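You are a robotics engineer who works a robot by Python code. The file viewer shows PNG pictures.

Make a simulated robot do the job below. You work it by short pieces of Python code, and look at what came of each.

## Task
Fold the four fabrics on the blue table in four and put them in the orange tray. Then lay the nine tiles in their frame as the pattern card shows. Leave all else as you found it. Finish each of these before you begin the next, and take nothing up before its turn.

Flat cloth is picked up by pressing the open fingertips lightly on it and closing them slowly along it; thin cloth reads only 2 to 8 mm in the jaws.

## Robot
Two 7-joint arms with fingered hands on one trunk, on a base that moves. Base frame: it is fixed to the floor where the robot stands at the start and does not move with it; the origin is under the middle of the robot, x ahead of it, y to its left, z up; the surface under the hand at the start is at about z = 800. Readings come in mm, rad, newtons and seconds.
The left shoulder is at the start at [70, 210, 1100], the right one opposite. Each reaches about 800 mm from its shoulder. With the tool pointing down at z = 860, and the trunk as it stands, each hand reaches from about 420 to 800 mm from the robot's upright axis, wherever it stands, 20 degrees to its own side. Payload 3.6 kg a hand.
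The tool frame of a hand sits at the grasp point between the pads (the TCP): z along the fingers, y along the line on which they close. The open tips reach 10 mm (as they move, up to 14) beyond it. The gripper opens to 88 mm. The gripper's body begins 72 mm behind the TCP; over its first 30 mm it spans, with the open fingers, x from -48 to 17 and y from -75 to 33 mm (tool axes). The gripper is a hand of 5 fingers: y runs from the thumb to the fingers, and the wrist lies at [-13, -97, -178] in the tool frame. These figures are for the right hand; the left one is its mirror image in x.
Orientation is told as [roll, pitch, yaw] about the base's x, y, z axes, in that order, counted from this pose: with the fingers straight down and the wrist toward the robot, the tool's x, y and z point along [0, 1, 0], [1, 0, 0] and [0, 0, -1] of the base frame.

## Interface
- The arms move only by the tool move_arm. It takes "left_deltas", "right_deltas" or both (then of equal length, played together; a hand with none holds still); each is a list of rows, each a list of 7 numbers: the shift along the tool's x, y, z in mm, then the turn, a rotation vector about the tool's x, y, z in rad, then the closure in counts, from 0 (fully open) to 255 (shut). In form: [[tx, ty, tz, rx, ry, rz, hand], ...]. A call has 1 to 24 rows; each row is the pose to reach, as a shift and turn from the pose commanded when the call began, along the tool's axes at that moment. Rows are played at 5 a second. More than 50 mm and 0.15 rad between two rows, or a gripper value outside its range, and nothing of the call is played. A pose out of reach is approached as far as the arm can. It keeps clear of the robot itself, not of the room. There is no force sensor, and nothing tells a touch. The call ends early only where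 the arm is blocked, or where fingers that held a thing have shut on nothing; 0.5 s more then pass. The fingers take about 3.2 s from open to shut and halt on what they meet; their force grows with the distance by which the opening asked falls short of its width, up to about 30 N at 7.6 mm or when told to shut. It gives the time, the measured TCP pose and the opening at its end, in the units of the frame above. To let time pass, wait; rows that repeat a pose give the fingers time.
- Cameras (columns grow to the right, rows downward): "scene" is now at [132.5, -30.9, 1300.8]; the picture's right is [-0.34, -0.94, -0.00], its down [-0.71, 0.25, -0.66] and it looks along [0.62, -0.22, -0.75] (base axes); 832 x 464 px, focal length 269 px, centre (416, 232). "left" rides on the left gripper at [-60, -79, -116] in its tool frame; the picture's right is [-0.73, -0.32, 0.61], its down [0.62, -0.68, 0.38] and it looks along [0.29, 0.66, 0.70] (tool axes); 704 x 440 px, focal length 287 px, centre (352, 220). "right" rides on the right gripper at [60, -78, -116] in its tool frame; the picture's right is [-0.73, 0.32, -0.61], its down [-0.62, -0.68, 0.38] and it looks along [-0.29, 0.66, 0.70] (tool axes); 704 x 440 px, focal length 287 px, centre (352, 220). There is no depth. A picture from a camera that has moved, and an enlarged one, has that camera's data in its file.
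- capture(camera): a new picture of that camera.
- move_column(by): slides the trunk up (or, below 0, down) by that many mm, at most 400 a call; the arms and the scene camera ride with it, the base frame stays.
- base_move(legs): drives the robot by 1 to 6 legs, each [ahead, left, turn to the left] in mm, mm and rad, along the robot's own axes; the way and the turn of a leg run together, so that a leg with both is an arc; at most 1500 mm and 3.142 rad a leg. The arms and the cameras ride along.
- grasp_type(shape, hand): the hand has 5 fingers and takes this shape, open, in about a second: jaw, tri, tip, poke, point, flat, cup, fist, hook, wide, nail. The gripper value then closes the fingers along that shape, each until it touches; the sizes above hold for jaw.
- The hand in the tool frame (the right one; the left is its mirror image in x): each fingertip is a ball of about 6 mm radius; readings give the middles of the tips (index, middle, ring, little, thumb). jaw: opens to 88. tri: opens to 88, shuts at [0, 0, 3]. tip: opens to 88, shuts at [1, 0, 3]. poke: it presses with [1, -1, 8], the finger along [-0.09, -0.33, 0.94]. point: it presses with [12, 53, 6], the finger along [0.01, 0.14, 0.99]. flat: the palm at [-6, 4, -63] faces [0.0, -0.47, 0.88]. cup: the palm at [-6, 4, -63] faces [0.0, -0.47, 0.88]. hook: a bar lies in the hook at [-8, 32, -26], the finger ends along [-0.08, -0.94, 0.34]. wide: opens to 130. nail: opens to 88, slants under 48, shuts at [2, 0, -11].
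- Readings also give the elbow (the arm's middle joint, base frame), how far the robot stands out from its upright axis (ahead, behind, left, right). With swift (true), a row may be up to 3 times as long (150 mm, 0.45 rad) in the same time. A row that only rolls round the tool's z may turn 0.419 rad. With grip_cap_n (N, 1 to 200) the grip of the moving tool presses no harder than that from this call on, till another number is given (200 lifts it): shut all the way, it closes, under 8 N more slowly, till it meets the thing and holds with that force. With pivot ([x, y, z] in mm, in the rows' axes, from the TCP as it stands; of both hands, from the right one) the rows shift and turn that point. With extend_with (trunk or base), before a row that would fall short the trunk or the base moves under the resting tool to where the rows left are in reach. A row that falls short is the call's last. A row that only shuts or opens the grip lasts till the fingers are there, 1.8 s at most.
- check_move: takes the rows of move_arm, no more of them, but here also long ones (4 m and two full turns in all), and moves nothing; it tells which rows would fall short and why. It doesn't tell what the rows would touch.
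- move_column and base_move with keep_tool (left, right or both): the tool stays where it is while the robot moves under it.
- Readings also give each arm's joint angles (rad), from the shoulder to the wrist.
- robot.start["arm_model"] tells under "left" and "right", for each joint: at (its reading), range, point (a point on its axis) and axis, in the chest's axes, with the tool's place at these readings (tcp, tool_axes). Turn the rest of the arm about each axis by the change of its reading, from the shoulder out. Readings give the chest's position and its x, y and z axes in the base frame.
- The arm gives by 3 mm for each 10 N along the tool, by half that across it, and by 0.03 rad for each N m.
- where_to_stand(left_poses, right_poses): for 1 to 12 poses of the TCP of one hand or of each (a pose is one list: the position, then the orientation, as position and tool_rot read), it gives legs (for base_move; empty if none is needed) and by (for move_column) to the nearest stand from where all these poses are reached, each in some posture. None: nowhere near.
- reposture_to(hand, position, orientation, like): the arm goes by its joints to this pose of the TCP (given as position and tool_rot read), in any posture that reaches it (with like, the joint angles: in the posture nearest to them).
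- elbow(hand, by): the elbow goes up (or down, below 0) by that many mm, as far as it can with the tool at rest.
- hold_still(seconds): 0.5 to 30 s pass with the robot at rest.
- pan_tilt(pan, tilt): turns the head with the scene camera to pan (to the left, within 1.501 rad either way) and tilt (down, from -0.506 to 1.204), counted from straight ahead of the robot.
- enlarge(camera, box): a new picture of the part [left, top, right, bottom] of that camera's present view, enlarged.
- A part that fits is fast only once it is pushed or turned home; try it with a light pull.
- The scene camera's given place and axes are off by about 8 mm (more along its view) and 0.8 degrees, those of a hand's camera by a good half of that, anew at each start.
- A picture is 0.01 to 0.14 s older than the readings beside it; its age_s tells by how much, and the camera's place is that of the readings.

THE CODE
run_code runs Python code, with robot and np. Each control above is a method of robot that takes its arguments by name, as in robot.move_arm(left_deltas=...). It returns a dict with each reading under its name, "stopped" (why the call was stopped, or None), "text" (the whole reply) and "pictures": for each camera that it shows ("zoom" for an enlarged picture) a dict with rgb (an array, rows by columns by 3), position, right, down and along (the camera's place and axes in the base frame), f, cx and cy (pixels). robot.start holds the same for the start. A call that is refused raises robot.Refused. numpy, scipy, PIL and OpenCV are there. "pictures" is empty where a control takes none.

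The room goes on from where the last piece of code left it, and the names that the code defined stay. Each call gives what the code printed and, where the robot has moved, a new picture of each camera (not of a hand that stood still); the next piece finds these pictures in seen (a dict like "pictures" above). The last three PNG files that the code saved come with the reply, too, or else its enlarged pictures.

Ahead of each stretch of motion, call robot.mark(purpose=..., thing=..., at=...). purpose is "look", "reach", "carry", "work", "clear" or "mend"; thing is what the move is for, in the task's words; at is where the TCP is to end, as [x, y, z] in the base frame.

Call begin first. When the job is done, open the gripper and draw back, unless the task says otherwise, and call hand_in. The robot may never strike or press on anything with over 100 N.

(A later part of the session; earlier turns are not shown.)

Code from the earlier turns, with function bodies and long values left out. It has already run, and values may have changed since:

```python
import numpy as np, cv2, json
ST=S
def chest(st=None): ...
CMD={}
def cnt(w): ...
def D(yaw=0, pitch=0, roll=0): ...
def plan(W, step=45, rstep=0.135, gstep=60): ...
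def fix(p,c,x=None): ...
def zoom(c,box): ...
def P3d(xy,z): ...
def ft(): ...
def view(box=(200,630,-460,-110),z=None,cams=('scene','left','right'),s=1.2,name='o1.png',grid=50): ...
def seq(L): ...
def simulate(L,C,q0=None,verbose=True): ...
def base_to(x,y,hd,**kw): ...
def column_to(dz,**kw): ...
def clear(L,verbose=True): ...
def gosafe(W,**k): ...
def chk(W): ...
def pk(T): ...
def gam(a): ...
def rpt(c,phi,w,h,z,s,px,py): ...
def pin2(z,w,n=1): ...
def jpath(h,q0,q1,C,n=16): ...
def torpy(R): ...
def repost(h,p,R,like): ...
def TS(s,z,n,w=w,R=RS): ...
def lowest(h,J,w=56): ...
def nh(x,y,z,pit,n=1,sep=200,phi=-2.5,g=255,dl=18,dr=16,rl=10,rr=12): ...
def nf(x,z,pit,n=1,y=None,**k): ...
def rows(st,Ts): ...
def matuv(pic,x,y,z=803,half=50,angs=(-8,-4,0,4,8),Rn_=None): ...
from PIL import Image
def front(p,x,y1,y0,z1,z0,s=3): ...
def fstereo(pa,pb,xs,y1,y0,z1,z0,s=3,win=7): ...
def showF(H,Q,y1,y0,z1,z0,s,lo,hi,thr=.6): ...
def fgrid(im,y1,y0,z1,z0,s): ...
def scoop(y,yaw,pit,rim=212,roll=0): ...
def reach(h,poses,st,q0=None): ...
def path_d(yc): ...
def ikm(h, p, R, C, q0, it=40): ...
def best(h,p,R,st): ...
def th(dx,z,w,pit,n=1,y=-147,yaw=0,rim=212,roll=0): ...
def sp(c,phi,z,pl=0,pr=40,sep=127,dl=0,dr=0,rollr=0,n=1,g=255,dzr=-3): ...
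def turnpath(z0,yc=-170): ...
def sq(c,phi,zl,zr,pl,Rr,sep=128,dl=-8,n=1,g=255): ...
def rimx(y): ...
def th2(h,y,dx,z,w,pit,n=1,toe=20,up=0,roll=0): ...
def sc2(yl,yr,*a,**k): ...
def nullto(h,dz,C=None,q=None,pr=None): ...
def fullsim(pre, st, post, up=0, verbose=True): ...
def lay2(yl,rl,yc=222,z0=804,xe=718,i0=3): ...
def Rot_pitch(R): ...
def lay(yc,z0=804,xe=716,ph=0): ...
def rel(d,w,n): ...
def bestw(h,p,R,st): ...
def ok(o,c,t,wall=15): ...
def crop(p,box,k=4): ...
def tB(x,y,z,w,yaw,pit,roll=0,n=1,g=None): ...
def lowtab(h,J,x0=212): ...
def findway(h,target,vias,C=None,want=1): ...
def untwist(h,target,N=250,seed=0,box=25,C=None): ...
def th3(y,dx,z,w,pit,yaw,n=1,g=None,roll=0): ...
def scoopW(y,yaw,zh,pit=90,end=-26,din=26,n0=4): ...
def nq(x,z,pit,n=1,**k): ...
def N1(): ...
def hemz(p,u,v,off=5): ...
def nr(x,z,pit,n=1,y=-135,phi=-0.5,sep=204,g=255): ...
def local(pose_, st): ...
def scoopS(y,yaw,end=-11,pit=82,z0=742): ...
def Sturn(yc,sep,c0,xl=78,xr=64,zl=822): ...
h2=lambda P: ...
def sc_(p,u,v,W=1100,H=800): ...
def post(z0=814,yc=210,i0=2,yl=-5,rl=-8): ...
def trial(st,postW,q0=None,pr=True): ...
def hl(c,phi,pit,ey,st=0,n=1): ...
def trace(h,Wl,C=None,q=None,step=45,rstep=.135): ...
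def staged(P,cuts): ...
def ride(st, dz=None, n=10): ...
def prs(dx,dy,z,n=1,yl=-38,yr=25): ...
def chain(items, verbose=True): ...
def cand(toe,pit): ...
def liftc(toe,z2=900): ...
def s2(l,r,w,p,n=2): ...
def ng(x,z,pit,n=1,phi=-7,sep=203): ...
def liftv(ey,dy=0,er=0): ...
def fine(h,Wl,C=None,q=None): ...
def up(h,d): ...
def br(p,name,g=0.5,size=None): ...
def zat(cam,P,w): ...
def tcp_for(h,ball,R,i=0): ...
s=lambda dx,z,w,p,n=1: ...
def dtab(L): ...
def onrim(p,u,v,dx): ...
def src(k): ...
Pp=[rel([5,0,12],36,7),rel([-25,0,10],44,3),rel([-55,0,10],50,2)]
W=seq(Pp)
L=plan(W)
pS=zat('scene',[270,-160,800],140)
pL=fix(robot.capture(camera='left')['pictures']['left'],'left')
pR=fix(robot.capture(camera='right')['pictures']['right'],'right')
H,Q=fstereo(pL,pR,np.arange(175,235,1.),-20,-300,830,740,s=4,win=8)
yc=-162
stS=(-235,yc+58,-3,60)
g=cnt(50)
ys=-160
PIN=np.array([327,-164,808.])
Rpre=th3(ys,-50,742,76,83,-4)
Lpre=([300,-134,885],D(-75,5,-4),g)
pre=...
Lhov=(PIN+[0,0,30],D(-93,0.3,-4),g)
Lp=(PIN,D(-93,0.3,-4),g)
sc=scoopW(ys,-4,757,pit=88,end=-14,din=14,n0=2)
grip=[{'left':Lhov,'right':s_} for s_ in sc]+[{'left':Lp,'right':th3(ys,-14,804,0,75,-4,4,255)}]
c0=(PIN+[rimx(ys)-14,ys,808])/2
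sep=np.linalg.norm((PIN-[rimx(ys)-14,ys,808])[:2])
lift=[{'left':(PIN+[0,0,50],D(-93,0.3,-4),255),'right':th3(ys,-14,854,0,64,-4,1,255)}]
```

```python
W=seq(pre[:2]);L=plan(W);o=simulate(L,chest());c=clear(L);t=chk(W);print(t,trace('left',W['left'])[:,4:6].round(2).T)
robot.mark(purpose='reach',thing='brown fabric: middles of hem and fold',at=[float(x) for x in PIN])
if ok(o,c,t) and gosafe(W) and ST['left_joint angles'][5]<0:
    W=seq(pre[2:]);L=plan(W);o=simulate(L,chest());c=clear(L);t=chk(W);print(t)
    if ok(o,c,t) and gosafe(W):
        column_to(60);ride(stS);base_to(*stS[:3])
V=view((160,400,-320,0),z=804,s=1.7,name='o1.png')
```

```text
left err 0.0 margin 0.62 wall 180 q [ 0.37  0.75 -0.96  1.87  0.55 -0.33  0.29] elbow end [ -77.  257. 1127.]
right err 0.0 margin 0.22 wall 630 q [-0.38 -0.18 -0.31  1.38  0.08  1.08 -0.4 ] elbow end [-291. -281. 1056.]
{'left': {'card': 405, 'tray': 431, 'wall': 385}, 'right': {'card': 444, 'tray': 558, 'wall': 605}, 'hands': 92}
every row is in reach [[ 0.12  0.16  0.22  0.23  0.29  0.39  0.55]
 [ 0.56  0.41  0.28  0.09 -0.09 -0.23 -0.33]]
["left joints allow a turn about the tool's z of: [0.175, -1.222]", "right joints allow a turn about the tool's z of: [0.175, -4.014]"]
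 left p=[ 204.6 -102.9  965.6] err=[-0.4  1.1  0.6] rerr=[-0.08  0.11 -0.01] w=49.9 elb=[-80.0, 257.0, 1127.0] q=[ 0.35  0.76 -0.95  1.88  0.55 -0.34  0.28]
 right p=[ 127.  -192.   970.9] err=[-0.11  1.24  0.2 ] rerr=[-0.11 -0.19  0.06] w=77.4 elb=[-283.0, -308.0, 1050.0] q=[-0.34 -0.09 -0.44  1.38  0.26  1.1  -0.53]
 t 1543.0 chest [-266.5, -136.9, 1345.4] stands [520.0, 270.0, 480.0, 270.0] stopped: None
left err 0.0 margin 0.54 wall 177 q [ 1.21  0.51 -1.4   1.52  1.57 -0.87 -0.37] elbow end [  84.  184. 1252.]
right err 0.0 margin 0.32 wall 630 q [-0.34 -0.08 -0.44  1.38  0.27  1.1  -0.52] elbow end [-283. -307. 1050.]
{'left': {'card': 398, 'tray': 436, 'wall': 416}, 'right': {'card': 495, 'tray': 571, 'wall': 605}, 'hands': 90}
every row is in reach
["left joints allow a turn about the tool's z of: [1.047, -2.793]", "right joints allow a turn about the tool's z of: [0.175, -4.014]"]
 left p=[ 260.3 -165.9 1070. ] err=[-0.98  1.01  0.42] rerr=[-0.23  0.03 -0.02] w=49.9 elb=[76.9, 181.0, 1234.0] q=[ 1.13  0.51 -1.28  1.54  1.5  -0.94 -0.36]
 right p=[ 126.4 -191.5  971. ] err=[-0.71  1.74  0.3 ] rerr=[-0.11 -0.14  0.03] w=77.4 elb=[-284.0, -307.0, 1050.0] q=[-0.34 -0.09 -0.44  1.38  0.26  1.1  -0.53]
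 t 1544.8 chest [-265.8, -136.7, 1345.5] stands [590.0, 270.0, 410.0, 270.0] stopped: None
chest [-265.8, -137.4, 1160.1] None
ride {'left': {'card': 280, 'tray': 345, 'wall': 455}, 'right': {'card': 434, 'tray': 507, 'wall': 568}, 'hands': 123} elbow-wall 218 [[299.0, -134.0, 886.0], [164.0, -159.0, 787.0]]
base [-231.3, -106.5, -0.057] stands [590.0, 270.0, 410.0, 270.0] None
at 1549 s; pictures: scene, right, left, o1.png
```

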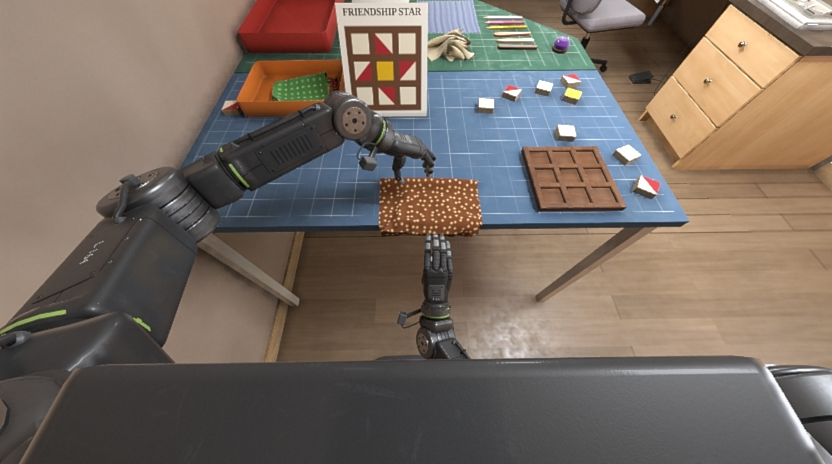

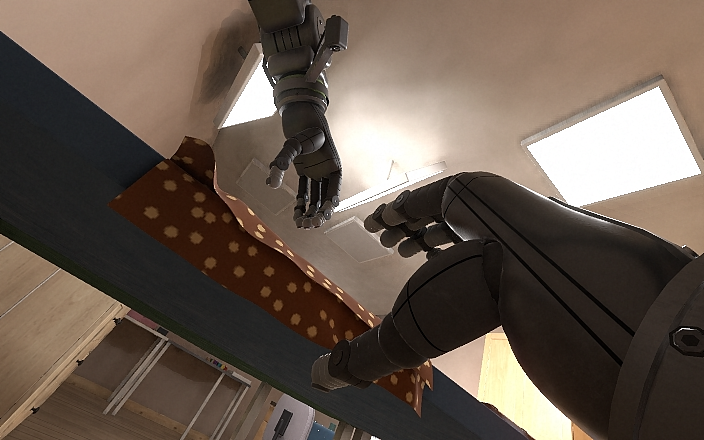

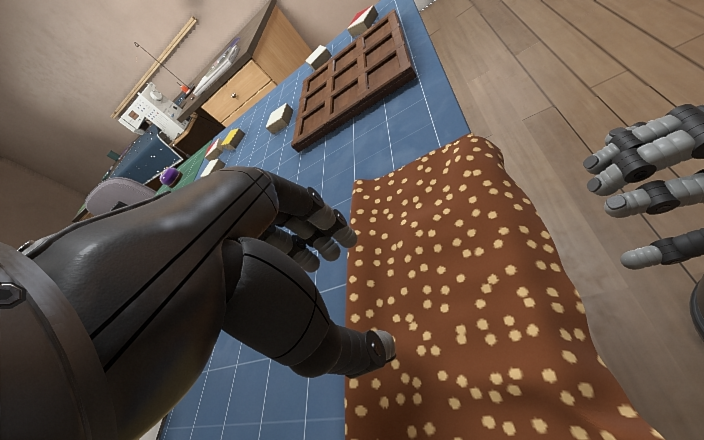

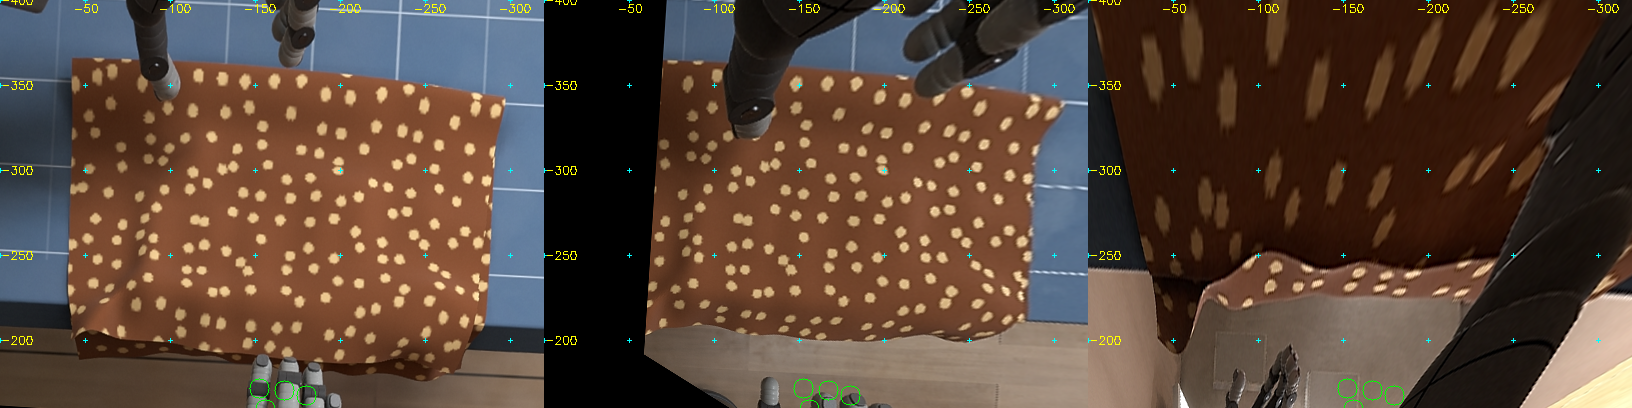

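```python
PIN=np.array([334,-164.5,808.]);ys=-159.5
Rl=D(-93,0.3,-4);Lhov=(PIN+[0,0,28],Rl,g)
sc=scoopW(ys,-4,757,pit=88,end=-14,din=14,n0=2)
Ls=[([320,-152,862],D(-86,2,-4),g),Lhov]+[Lhov]*10
grip=[{'left':Ls[i],'right':s_} for i,s_ in enumerate(sc)]
W=seq(grip);L=plan(W);o=simulate(L,chest());c=clear(L);t=chk(W);print(t,dtab(L))
if ok(o,c,t): gosafe(W)
pR=zoom('right',[240,170,460,380]);br(pR,'z1.png',g=0.6)
V=view((160,400,-320,0),z=806,s=2.2,cams=('scene','left'),name='o1.png')
```

```text
left err 0.0 margin 0.27 wall 241 q [ 1.17  0.16 -1.28  0.9   1.7  -1.15 -0.99] elbow end [ 136.  112. 1047.]
right err 0.0 margin 0.18 wall 593 q [-0.33 -0.11 -0.42  1.54  0.31  0.86 -0.59] elbow end [-243. -266.  864.]
{'left': {'card': 240, 'tray': 287, 'wall': 466}, 'right': {'card': 376, 'tray': 456, 'wall': 568}, 'hands': 85}
every row is in reach {'left': [60, 50, 44, 37, 31, 25, 25, 25, 25, 25, 25, 25, 25, 25, 25, 25, 25, 25, 25, 25], 'right': [38, 32, 24, 20, 19, 19, 21, 23, 18, 13, 10, 6, 3, 2, 1, 3, 4, 4, 5, 6]}
["left joints allow a turn about the tool's z of: [0.349, -2.618]", "right joints allow a turn about the tool's z of: [0.349, -3.316]"]
 left p=[ 332.4 -164.7  836.8] err=[-1.6 -0.2  0.8] rerr=[ 0.18  0.28 -0.02] w=49.9 elb=[134.0, 114.0, 1047.0] q=[ 1.17  0.18 -1.28  0.94  1.69 -1.15 -0.97]
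 right p=[ 199.8 -160.3  817.5] err=[-0.57 -0.74  0.3 ] rerr=[ 0.1  -0.13 -0.05] w=26.4 elb=[-232.0, -299.0, 858.0] q=[-0.27 -0.   -0.55  1.55  0.54  0.91 -0.75]
 t 1554.3 chest [-230.9, -103.6, 1160.1] stands [640.0, 270.0, 310.0, 270.0] stopped: None
at 1554 s; pictures: scene, right, left, z1.png, o1.png
```

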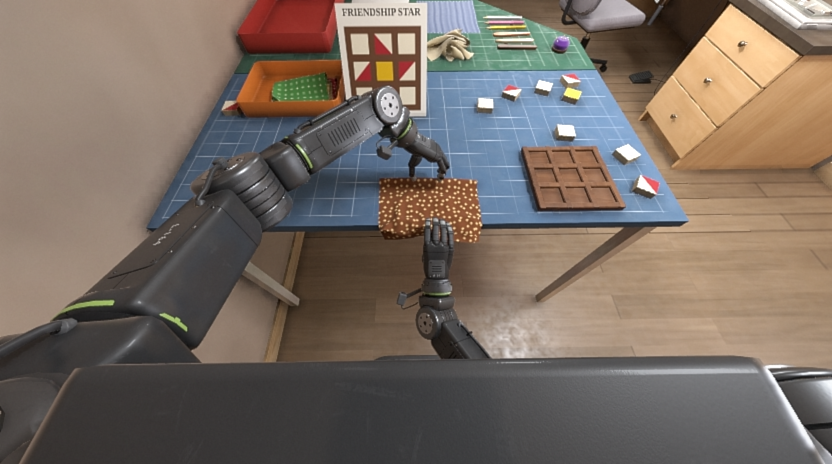

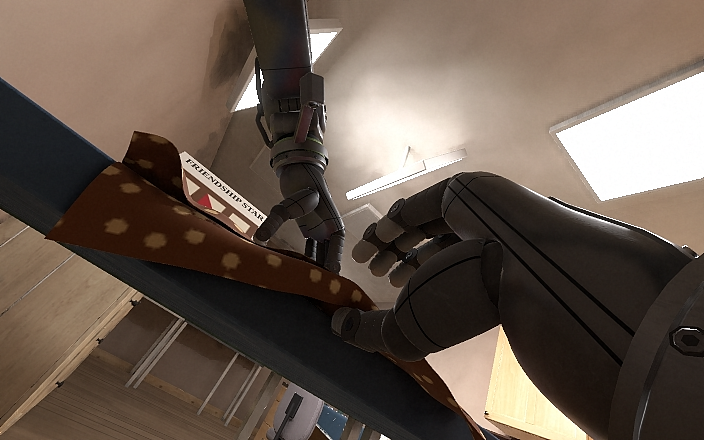

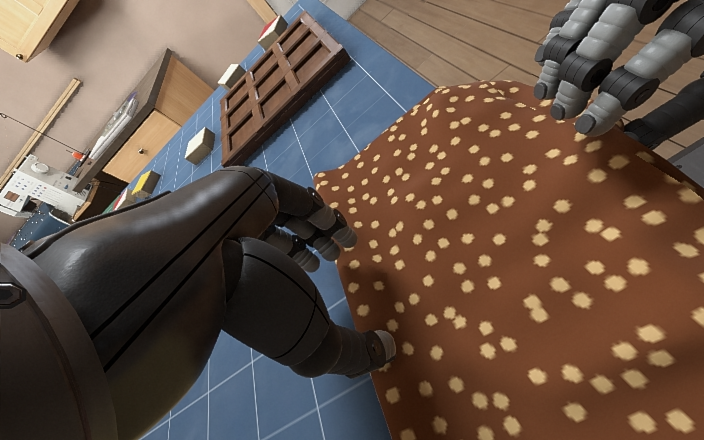

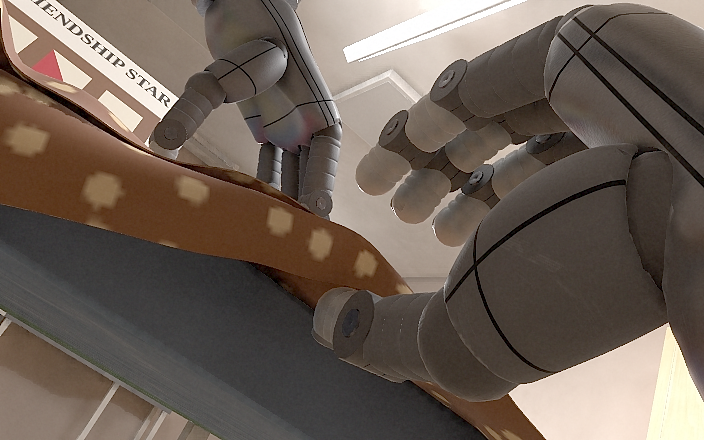

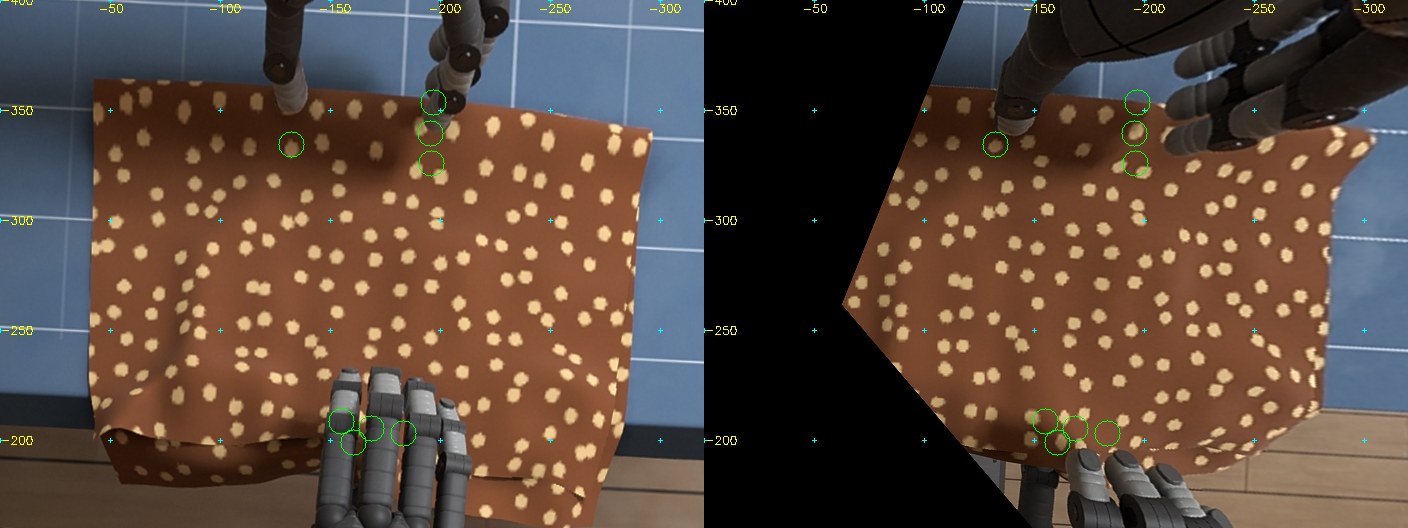

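```python
Wr=[th3(ys,-12,802,16,77,-4,3),th3(ys,-10,805,0,75,-4,5,255)]
Wl=[(P3d(PIN,815),Rl,g,1),(P3d(PIN,808),Rl,g,1)]
Wr+=[Wr[-1][:3]+(1,),Wr[-1][:3]+(1,)];Wl+=[(P3d(PIN,808),Rl,cnt(22),7),(P3d(PIN,809),Rl,255,8)]
W={'left':Wl,'right':Wr};L=plan(W);o=simulate(L,chest());c=clear(L);t=chk(W);print(t)
if ok(o,c,t): gosafe(W,grip_cap_n=16)
V=view((140,400,-320,0),z=804,s=2.2,cams=('scene','left'),name='o1.png');ft()
pR=zoom('right',[240,190,440,340]);br(pR,'z1.png',g=0.6)
```

```text
left err 0.0 margin 0.27 wall 323 q [ 1.13  0.12 -1.28  0.82  1.7  -1.13 -1.06] elbow end [ 130.  100. 1036.]
right err 0.0 margin 0.38 wall 593 q [-0.29 -0.02 -0.53  1.58  0.57  0.83 -0.78] elbow end [-237. -293.  860.]
{'left': {'card': 234, 'tray': 275, 'wall': 502}, 'right': {'card': 399, 'tray': 476, 'wall': 568}, 'hands': 108}
every row is in reach
["left joints allow a turn about the tool's z of: [0.175, -2.618]", "right joints allow a turn about the tool's z of: [0.349, -2.793]"]
 left p=[ 332.3 -165.   810.7] err=[-1.7 -0.5  1.7] rerr=[ 0.07  0.28 -0.01] w=9.6 elb=[129.0, 105.0, 1036.0] q=[ 1.13  0.14 -1.27  0.87  1.68 -1.12 -1.04]
 right p=[ 200.8 -160.8  812.6] err=[-1.35 -1.39  1.03] rerr=[-0.12 -0.09 -0.16] w=0.0 elb=[-240.0, -294.0, 860.0] q=[-0.3  -0.02 -0.53  1.59  0.56  0.83 -0.78]
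 t 1560.9 chest [-231.5, -103.7, 1160.1] stands [640.0, 270.0, 300.0, 270.0] stopped: None
left [[-4.4, 10.0, 2.5], [9.9, 10.3, 2.5], [23.1, 7.8, 0.1], [35.6, 7.7, -9.4], [-1.4, -0.9, -0.8]] z [808.5 807.6 809.1 817.8 811.6]
right [[6.8, 2.4, 4.2], [-8.9, 3.6, 4.0], [-22.7, -0.6, 0.1], [-36.0, 0.5, -9.6], [-1.5, -4.2, 2.8]] z [813.8 815.1 812.1 815.7 807.8]
at 1561 s; pictures: scene, right, left, o1.png, z1.png
```

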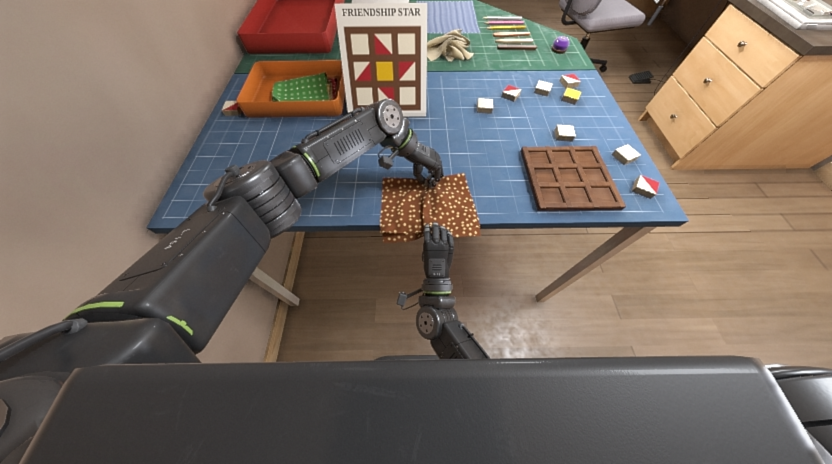

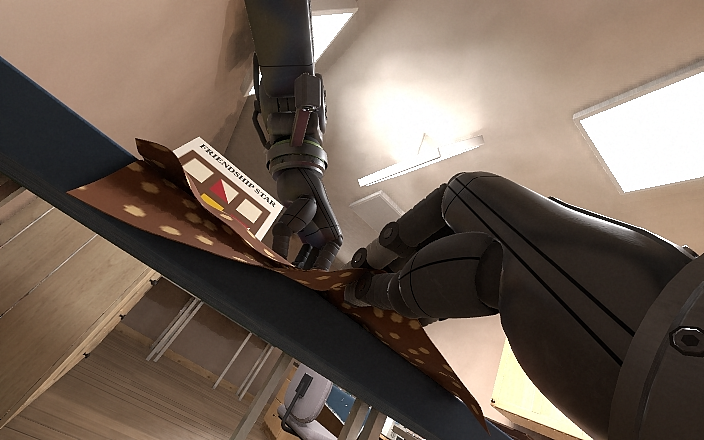

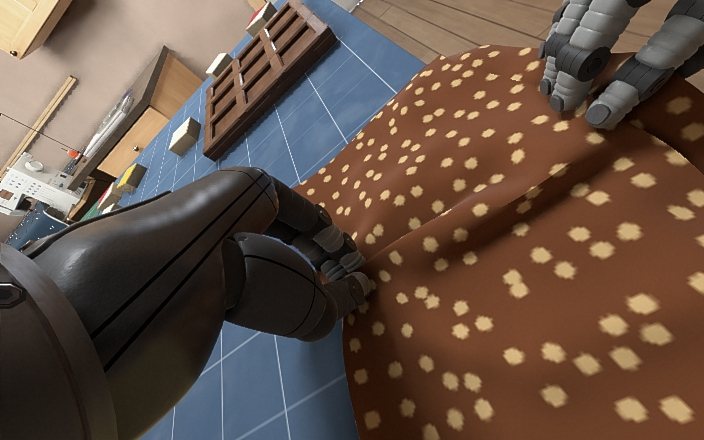

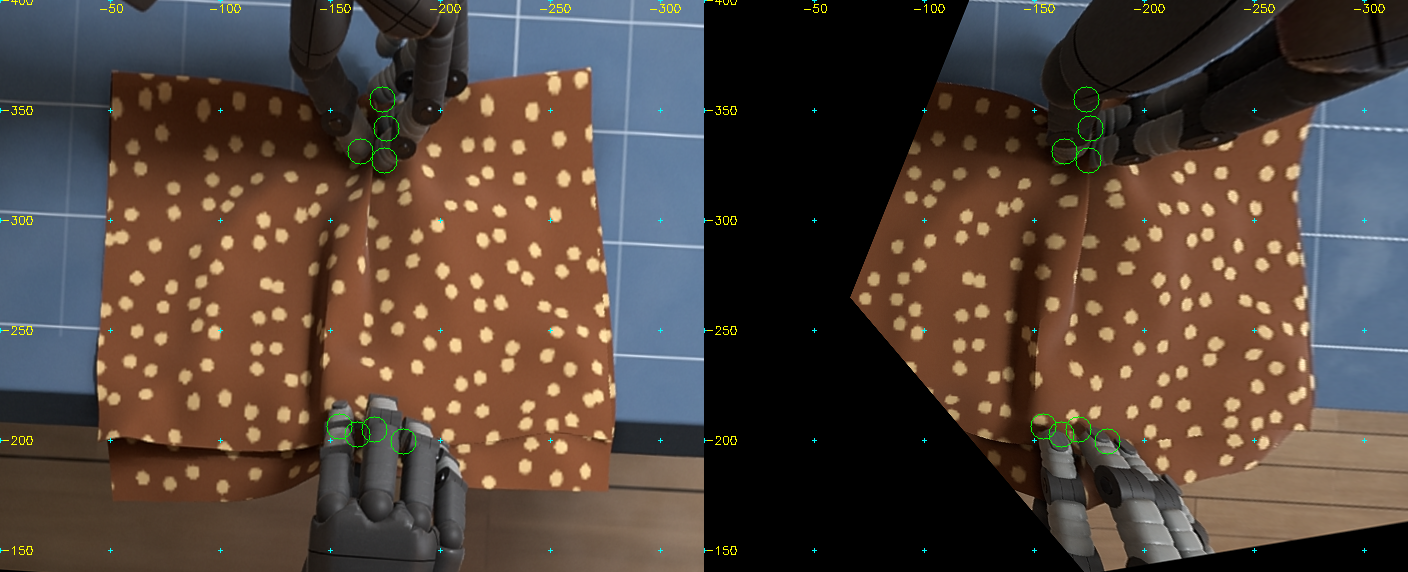

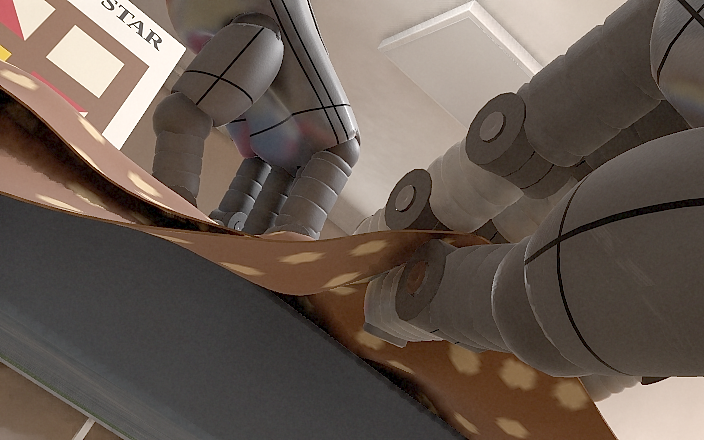

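```python
pl_,Rl=CMD['left'];pr_,Rr=CMD['right']
lift=[{'left':(pl_+[0,0,12],Rl,255,2),'right':(pr_+[0,0,8],D(-4,72,0),255,2)},{'left':(pl_+[0,0,52],Rl,255,3),'right':(pr_+[0,0,49],D(-4,63,0),255,3)}]
c0=(pl_+pr_)/2;sep=float(np.linalg.norm((pl_-pr_)[:2]))-1;print(c0,sep)
chain(lift+[('stand',(-231,-106,-3.2,160))]+Sturn(-162,sep,c0))
W=seq(lift);L=plan(W);o=simulate(L,chest());c=clear(L);t=chk(W);print(t)
robot.mark(purpose='work',thing='brown fabric: second fold',at=[286,-162,828])
if ok(o,c,t) and gosafe(W): column_to(160)
ft()
pS=zoom('scene',[370,110,510,260]);br(pS,'z1.png',g=0.6,size=(1248,696))
```

```text
[ 268.08 -161.95  810.29] 130.9440815630479
left err 0 mg 0.03 min|q6| 0.91 q5 range 0.2 1.7 crossings 0 end [ 1.2  0.3 -1.8  1.3  1.1 -0.9  1. ] wall 180 hands 98
right err 0 mg 0.19 min|q6| 0.03 q5 range 0.6 1.4 crossings 1 end [ 0.3  0.3 -0.2  1.4  1.  -1.1  0.3] wall 679 hands 98
left err 0.0 margin 0.23 wall 315 q [ 1.2   0.18 -1.26  0.95  1.69 -1.18 -0.95] elbow end [ 138.  116. 1056.]
right err 0.0 margin 0.19 wall 593 q [-0.47 -0.21 -0.4   1.95  0.68  0.35 -1.06] elbow end [-281. -235.  883.]
{'left': {'card': 235, 'tray': 278, 'wall': 502}, 'right': {'card': 400, 'tray': 476, 'wall': 568}, 'hands': 108}
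every row is in reach
["left joints allow a turn about the tool's z of: [0.349, -2.618]", "right joints allow a turn about the tool's z of: [0.0, -2.269]"]
 left p=[ 332.9 -164.2  862.7] err=[-1.1  0.3  1.7] rerr=[ 0.18  0.28 -0.02] w=7.8 elb=[137.0, 120.0, 1057.0] q=[ 1.2   0.2  -1.26  0.99  1.68 -1.18 -0.92]
 right p=[ 200.8 -160.3  861. ] err=[-1.35 -0.89  0.43] rerr=[-0.08  0.05  0.24] w=0.0 elb=[-273.0, -271.0, 872.0] q=[-0.42 -0.09 -0.5   1.95  0.97  0.46 -1.29]
 t 1562.4 chest [-231.1, -103.4, 1159.9] stands [640.0, 270.0, 320.0, 270.0] stopped: None
chest [-230.5, -103.6, 1259.9] None
left [[-4.4, 8.9, 2.6], [9.2, 8.6, 3.1], [22.3, 5.5, -0.6], [35.9, 7.0, -10.2], [-1.4, -0.9, -0.8]] z [958.9 957.5 960.3 969.  962.1]
right [[6.8, 2.4, 4.2], [-8.9, 3.6, 4.0], [-22.7, -0.6, 0.1], [-36.0, 0.5, -9.6], [-1.2, -3.0, 3.1]] z [961.2 962.3 960.2 965.5 956.8]
at 1564 s; pictures: scene, right, left, z1.png
```

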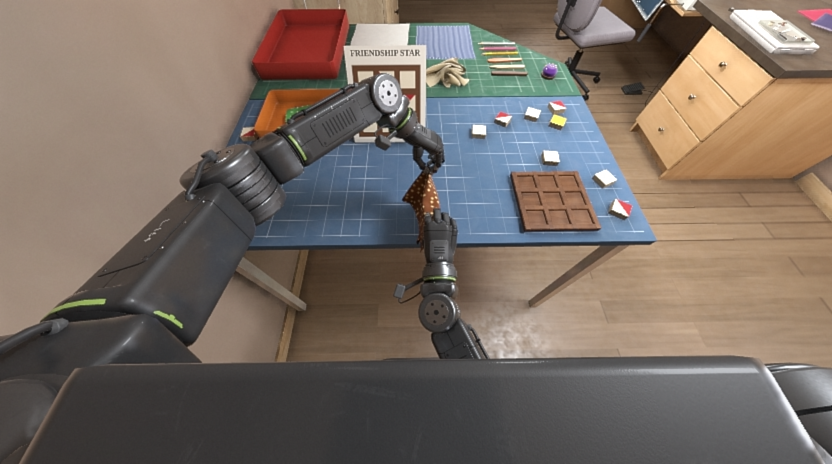

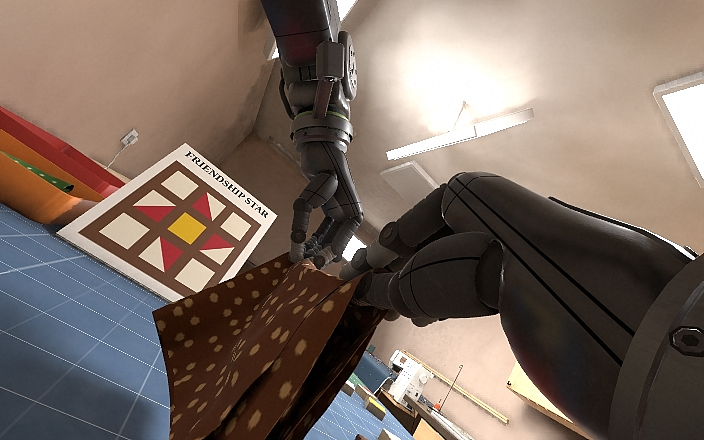

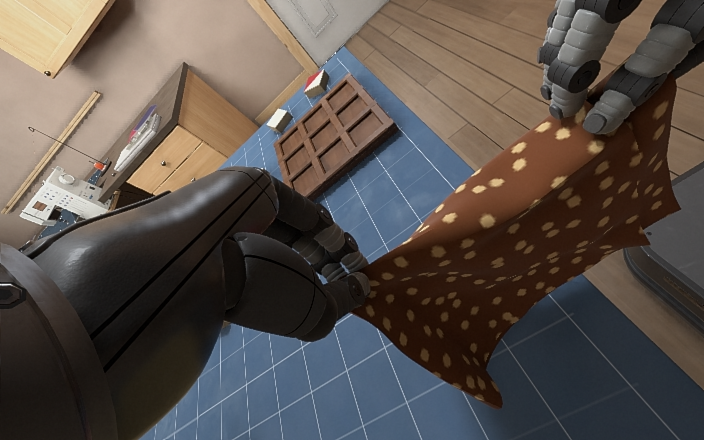

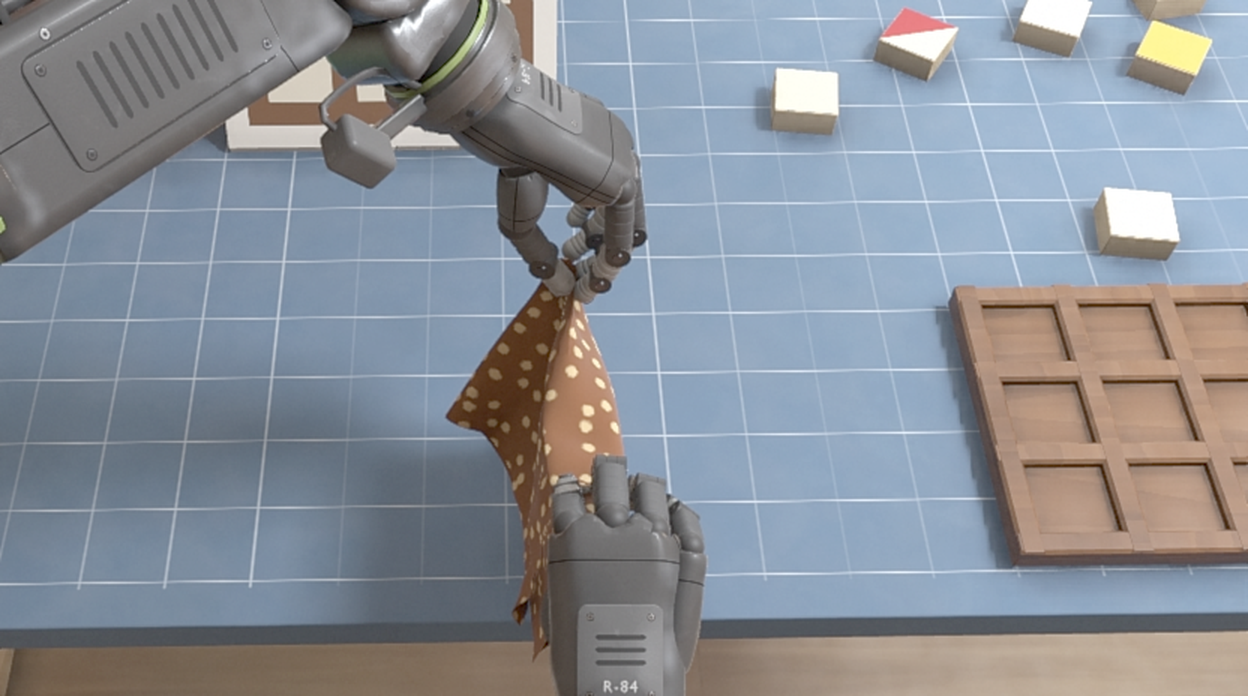

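```python
pl_,Rl=CMD['left'];pr_,Rr=CMD['right'];c0=(pl_+pr_)/2;print(pl_,pr_)
ST_=Sturn(-162,131,c0)
T=chain(ST_,2);print(T['right'][:8,7:10].round())
W=seq(ST_);L=plan(W);c=clear(L);print(chk(W),dtab(L))
print(fine('right',[s_['right'] for s_ in ST_])[:,4:7].round(2)[::3].T)
```

```text
[ 332.6 -164.5  961.2] [ 201.3 -160.5  960.9]
{'left': ([1.42, -0.94], [123.0, 189.0, 1148.0]), 'right': ([1.02, -0.48], [-301.0, -209.0, 1001.0])}
{'left': ([0.86, -0.97], [92.0, 246.0, 1135.0]), 'right': ([1.15, -0.95], [-274.0, -304.0, 970.0])}
{'left': ([0.37, -1.38], [74.0, 248.0, 1106.0]), 'right': ([1.3, -1.38], [-181.0, -391.0, 962.0])}
{'left': ([0.25, -1.38], [89.0, 233.0, 1116.0]), 'right': ([1.19, -1.29], [-210.0, -358.0, 957.0])}
{'left': ([0.21, -1.31], [86.0, 228.0, 1106.0]), 'right': ([1.1, -1.2], [-210.0, -336.0, 955.0])}
{'left': ([0.59, -1.07], [107.0, 209.0, 1128.0]), 'right': ([0.82, -1.35], [-129.0, -341.0, 957.0])}
{'left': ([1.12, -0.96], [128.0, 155.0, 1140.0]), 'right': ([0.82, -1.3], [-69.0, -341.0, 971.0])}
left err 0 mg 0.03 min|q6| 0.90 q5 range 0.2 1.6 crossings 0 end [ 1.2  0.3 -1.7  1.2  1.1 -1.   0.9] wall 181 hands 98
right err 0 mg 0.03 min|q6| 0.04 q5 range 0.8 1.3 crossings 1 end [ 0.3  0.1  0.   1.4  0.8 -1.3  0.1] wall 653 hands 98
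[[-286. -273.  977.]
 [-299. -258.  985.]
 [-305. -221.  998.]
 [-301. -209. 1001.]
 [-297. -227.  992.]
 [-292. -251.  983.]
 [-284. -278.  975.]
 [-274. -304.  970.]]
{'left': {'card': 269, 'tray': 309, 'wall': 467}, 'right': {'card': 304, 'tray': 449, 'wall': 588}, 'hands': 98}
every row is in reach {'left': [148, 147, 145, 143, 141, 138, 136, 133, 129, 125, 121, 119, 118, 111, 104, 98, 92, 88, 72, 56, 39, 27, 21, 19, 16, 14, 11, 8], 'right': [144, 143, 142, 142, 141, 141, 141, 142, 137, 131, 126, 120, 115, 107, 98, 89, 81, 73, 56, 41, 28, 19, 14, 12, 11, 9, 8, 6]}
[[ 0.99  1.02  1.06  1.09  1.11  1.11  1.09  1.05  1.02  0.99  0.99  1.    1.    1.02  1.03  1.05  1.07  1.1   1.12  1.15  1.16  1.16  1.17  1.17  1.18  1.2   1.21  1.23  1.24  1.26  1.28  1.3
   1.32  1.32  1.31  1.3   1.3   1.29  1.28  1.27  1.26  1.25  1.24  1.23  1.22  1.21  1.2   1.18  1.17  1.15  1.14  1.11  1.07  1.03  0.99  0.96  0.93  0.9   0.87  0.84  0.84  0.84  0.84]
 [ 0.44  0.36  0.28  0.18  0.08 -0.04 -0.16 -0.26 -0.36 -0.44 -0.49 -0.54 -0.59 -0.63 -0.68 -0.72 -0.76 -0.79 -0.83 -0.87 -0.9  -0.95 -0.98 -1.02 -1.06 -1.1  -1.13 -1.17 -1.2  -1.24 -1.27 -1.3
  -1.34 -1.34 -1.33 -1.32 -1.32 -1.31 -1.3  -1.29 -1.28 -1.28 -1.27 -1.26 -1.26 -1.25 -1.24 -1.22 -1.21 -1.19 -1.18 -1.17 -1.19 -1.21 -1.23 -1.25 -1.27 -1.29 -1.31 -1.33 -1.32 -1.31 -1.29]
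 [-1.29 -1.32 -1.34 -1.37 -1.39 -1.4  -1.39 -1.36 -1.31 -1.27 -1.24 -1.21 -1.19 -1.17 -1.15 -1.13 -1.12 -1.11 -1.1  -1.09 -1.05 -1.01 -0.97 -0.94 -0.91 -0.88 -0.85 -0.82 -0.8  -0.78 -0.76 -0.75
  -0.73 -0.71 -0.68 -0.65 -0.62 -0.59 -0.56 -0.54 -0.51 -0.48 -0.45 -0.42 -0.39 -0.36 -0.33 -0.31 -0.28 -0.26 -0.23 -0.19 -0.13 -0.08 -0.03  0.02  0.07  0.12  0.16  0.2   0.19  0.17  0.15]]
at 1565 s; pictures: scene
```

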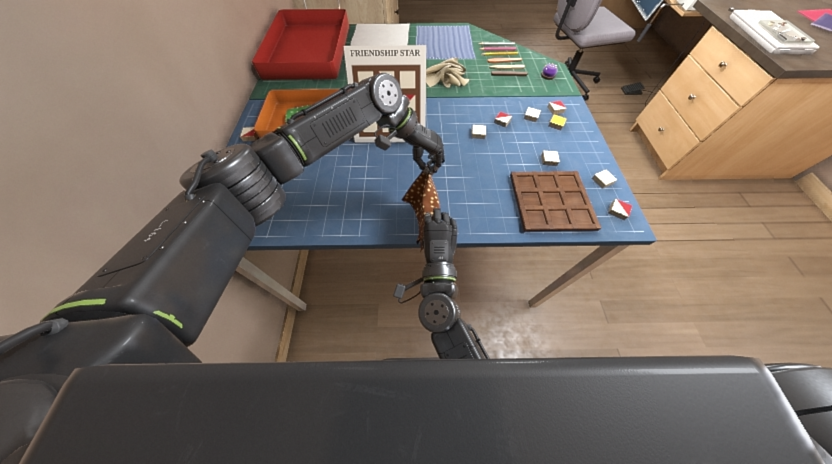

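```python
robot.mark(purpose='work',thing='brown fabric: second fold',at=[286,-162,828])
r=gosafe(seq(ST_[:5]))
pS=zoom('scene',[370,210,520,310]);br(pS,'z1.png',g=0.6,size=(1248,696))
```

```text
["left joints allow a turn about the tool's z of: [1.396, 0.0]", "right joints allow a turn about the tool's z of: [0.698, -1.745]"]
 left p=[162.8 -96.9 851.6] err=[-0.63 -0.31  1.6 ] rerr=[0.13 0.1  0.28] w=7.5 elb=[61.0, 235.0, 1082.0] q=[ 0.87  0.58 -1.66  2.06  0.18 -1.33  1.56]
 right p=[ 156.6 -227.9  856.6] err=[ 0.03 -0.49  0.6 ] rerr=[ 0.13 -0.1   0.29] w=0.0 elb=[-92.0, -572.0, 1108.0] q=[ 0.52  1.04 -1.36  1.87  2.61 -0.01 -0.77]
 t 1571.1 chest [-231.0, -104.7, 1260.3] stands [440.0, 270.0, 410.0, 530.0] stopped: None
at 1571 s; pictures: scene, right, left, z1.png
```

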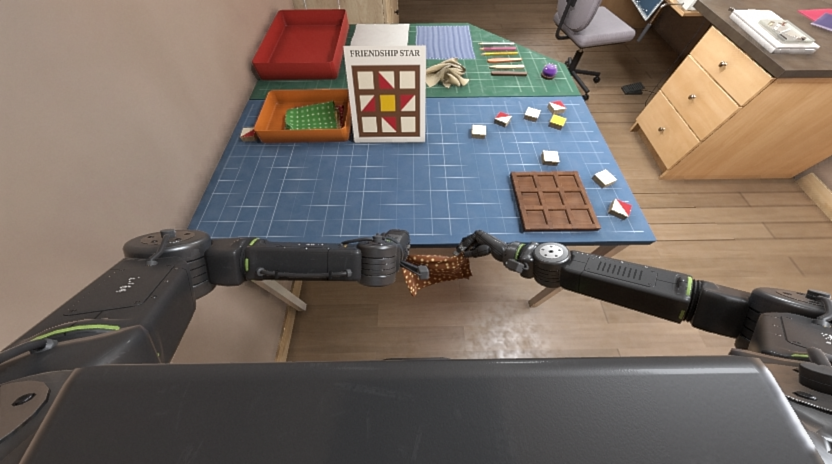

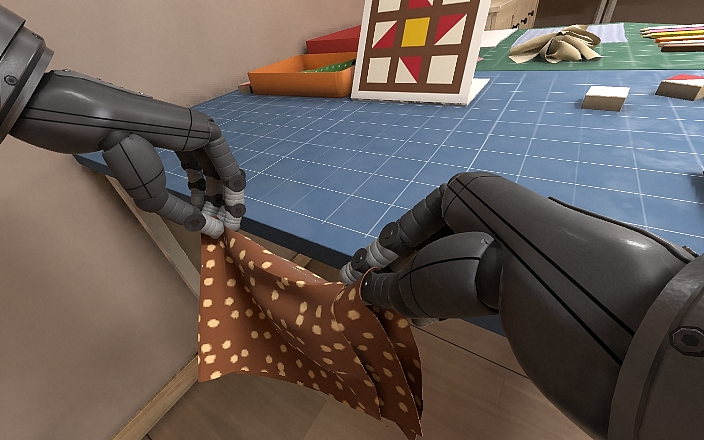

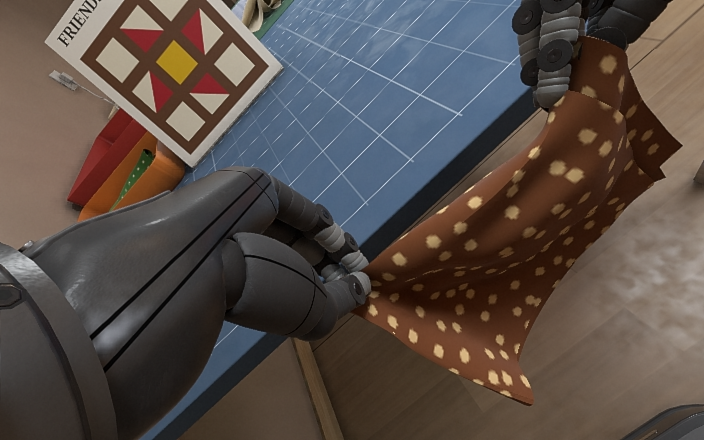

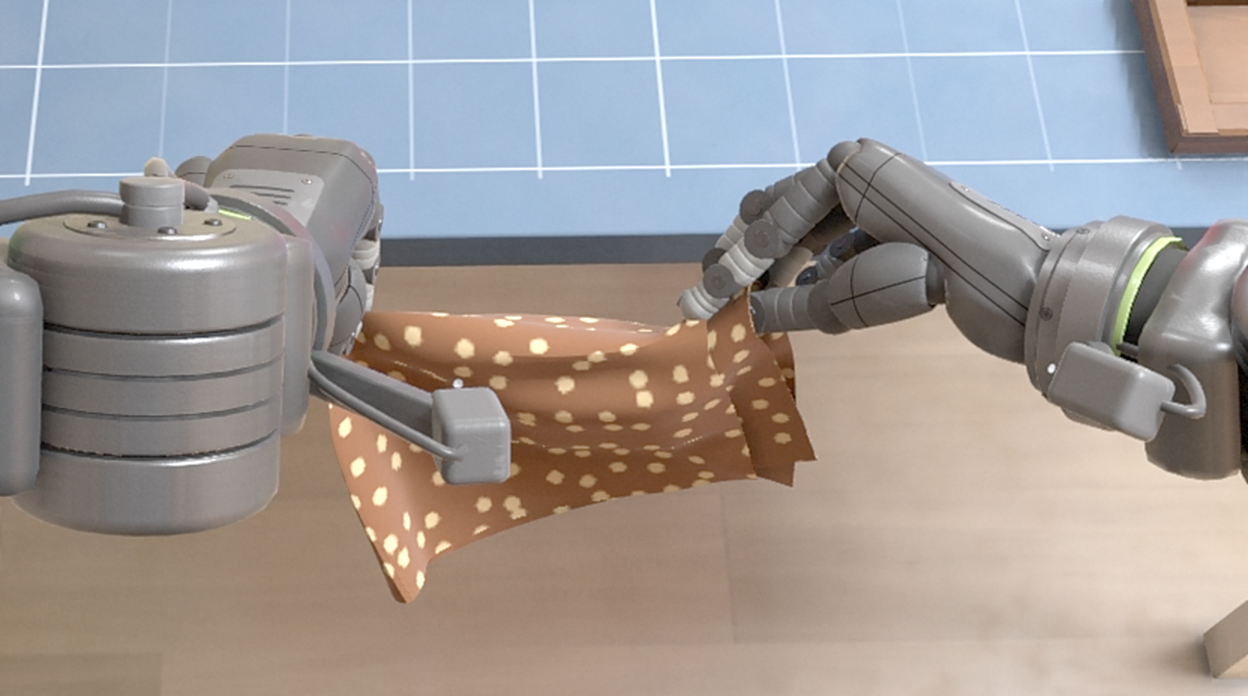

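```python
W=seq(ST_[5:]);L=plan(W);o=simulate(L,chest());c=clear(L);t=chk(W);print(t,dtab(L))
if ok(o,c,t): gosafe(W)
pS=zoom('scene',[370,180,520,280]);br(pS,'z1.png',g=0.6,size=(1248,696))
```

```text
left err 0.0 margin 0.16 wall 204 q [ 1.08  0.31 -1.58  1.24  1.01 -1.05  0.84] elbow end [ 116.  157. 1118.]
right err 0.0 margin 0.03 wall 801 q [ 1.23  0.69 -2.06  1.39  2.83 -0.17 -0.28] elbow end [  51. -504. 1163.]
{'left': {'card': 269, 'tray': 309, 'wall': 496}, 'right': {'card': 304, 'tray': 449, 'wall': 705}, 'hands': 99}
every row is in reach {'left': [39, 27, 21, 19, 16, 14, 11, 8], 'right': [28, 19, 14, 12, 11, 9, 8, 6]}
["left joints allow a turn about the tool's z of: [1.222, -1.222]", "right joints allow a turn about the tool's z of: [0.349, -1.222]"]
 left p=[294.  -97.9 822.2] err=[-0.5  -0.61  0.2 ] rerr=[ 0.01 -0.06  0.17] w=7.4 elb=[113.0, 160.0, 1116.0] q=[ 1.07  0.33 -1.56  1.26  0.99 -1.06  0.84]
 right p=[ 273.5 -226.7  834.3] err=[-0.75  0.01  0.3 ] rerr=[0.07 0.08 0.1 ] w=0.0 elb=[46.0, -508.0, 1161.0] q=[ 1.21  0.71 -2.02  1.41  2.67 -0.16 -0.14]
 t 1574.4 chest [-229.5, -104.6, 1260.2] stands [590.0, 270.0, 350.0, 470.0] stopped: None
at 1575 s; pictures: scene, right, left, z1.png
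```

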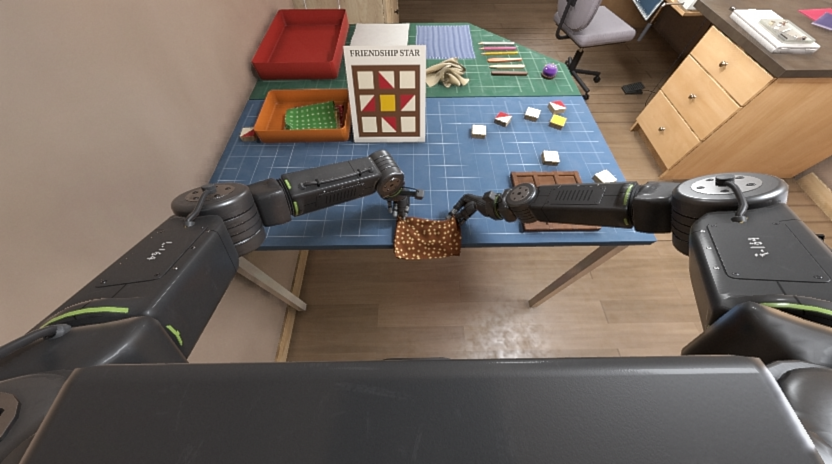

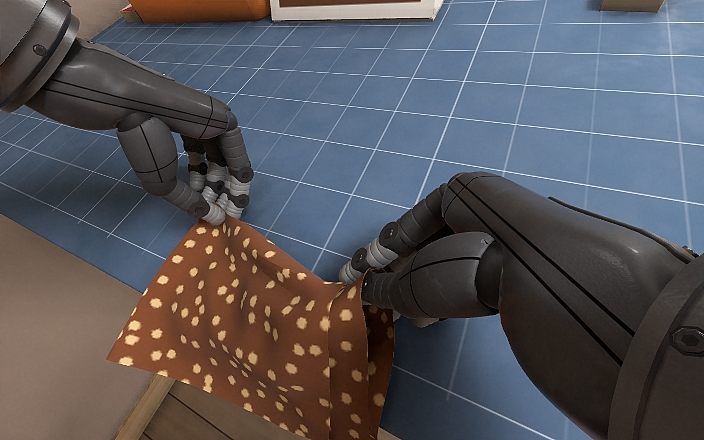

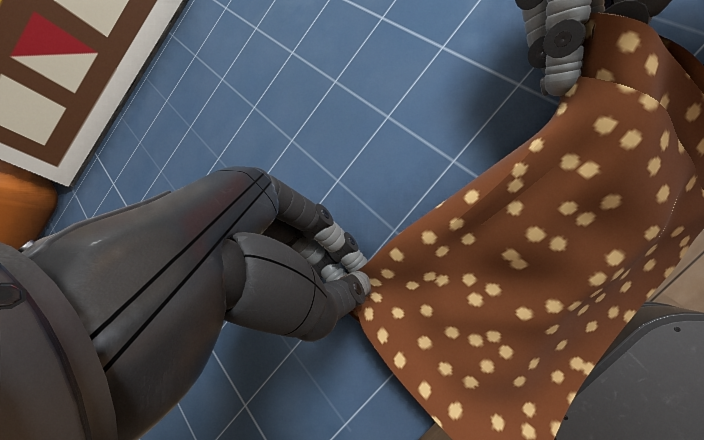

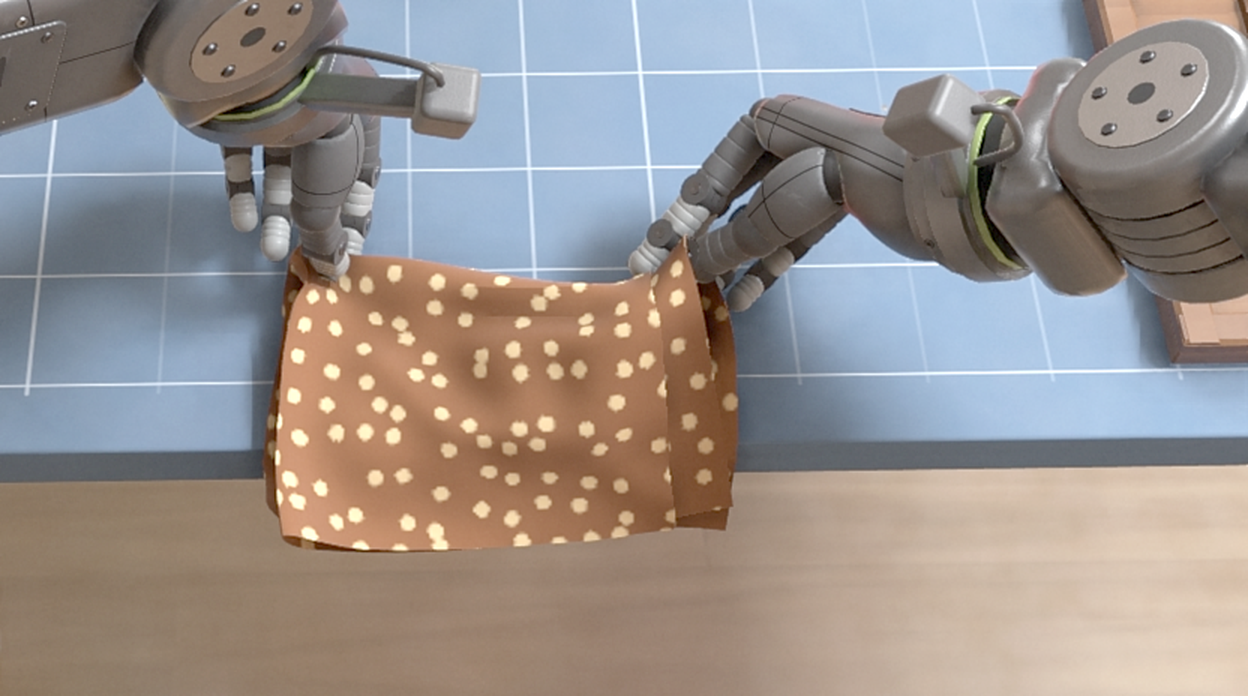

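```python
pl_,Rl=CMD['left'];pr_,Rr=CMD['right'];hl_=(pl_,Rl,255)
Pp=[{'left':hl_,'right':(pr_+[3,0,5],Rr,cnt(24),5)},{'left':hl_,'right':(pr_+[0,-44,14],Rr,cnt(28),4)},
    {'left':(pl_+[4,0,3],Rl,cnt(40),7),'right':(pr_+[-30,-70,40],D(8,-5,42),cnt(44),7)},
    {'left':(pl_+[0,0,50],D(-10,-10,-4),cnt(50),3),'right':(pr_+[-65,-85,52],D(12,10,32),cnt(50),3)}]
W=seq(Pp);L=plan(W);o=simulate(L,chest());c=clear(L);t=chk(W);print(t,dtab(L))
robot.mark(purpose='clear',thing='brown fabric',at=[294,-98,872])
if ok(o,c,t): gosafe(W)
pS=zoom('scene',[370,180,520,280]);br(pS,'z1.png',g=0.6,size=(1248,696))
```

```text
left err 0.0 margin 0.29 wall 236 q [ 1.1   0.44 -1.56  1.57  0.72 -1.12  1.21] elbow end [ 112.  196. 1128.]
right err 0.0 margin 0.19 wall 801 q [ 1.17  1.16 -1.94  1.89  2.35  0.09 -0.49] elbow end [ -56. -594. 1193.]
{'left': {'card': 257, 'tray': 305, 'wall': 499}, 'right': {'card': 297, 'tray': 440, 'wall': 704}, 'hands': 98}
every row is in reach {'left': [8, 8, 8, 8, 8, 8, 8, 8, 8, 8, 7, 7, 6, 5, 5, 4, 21, 38, 55], 'right': [6, 7, 7, 8, 8, 10, 12, 14, 16, 21, 25, 29, 34, 38, 43, 47, 54, 62, 70]}
["left joints allow a turn about the tool's z of: [1.92, -1.571]", "right joints allow a turn about the tool's z of: [0.349, 0.0]"]
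 left p=[294.2 -97.6 872.4] err=[-0.3  -0.31  0.4 ] rerr=[ 0.09 -0.17  0.08] w=48.4 elb=[109.0, 197.0, 1130.0] q=[ 1.1   0.45 -1.56  1.58  0.72 -1.12  1.2 ]
 right p=[ 209.  -312.4  886.5] err=[-0.25 -0.69  0.5 ] rerr=[ 0.07 -0.12  0.27] w=47.8 elb=[-44.0, -592.0, 1210.0] q=[ 1.33  1.13 -2.15  1.9   2.12  0.16 -0.2 ]
 t 1582.6 chest [-230.2, -104.8, 1261.1] stands [590.0, 270.0, 380.0, 550.0] stopped: None
at 1583 s; pictures: scene, right, left, z1.png
```

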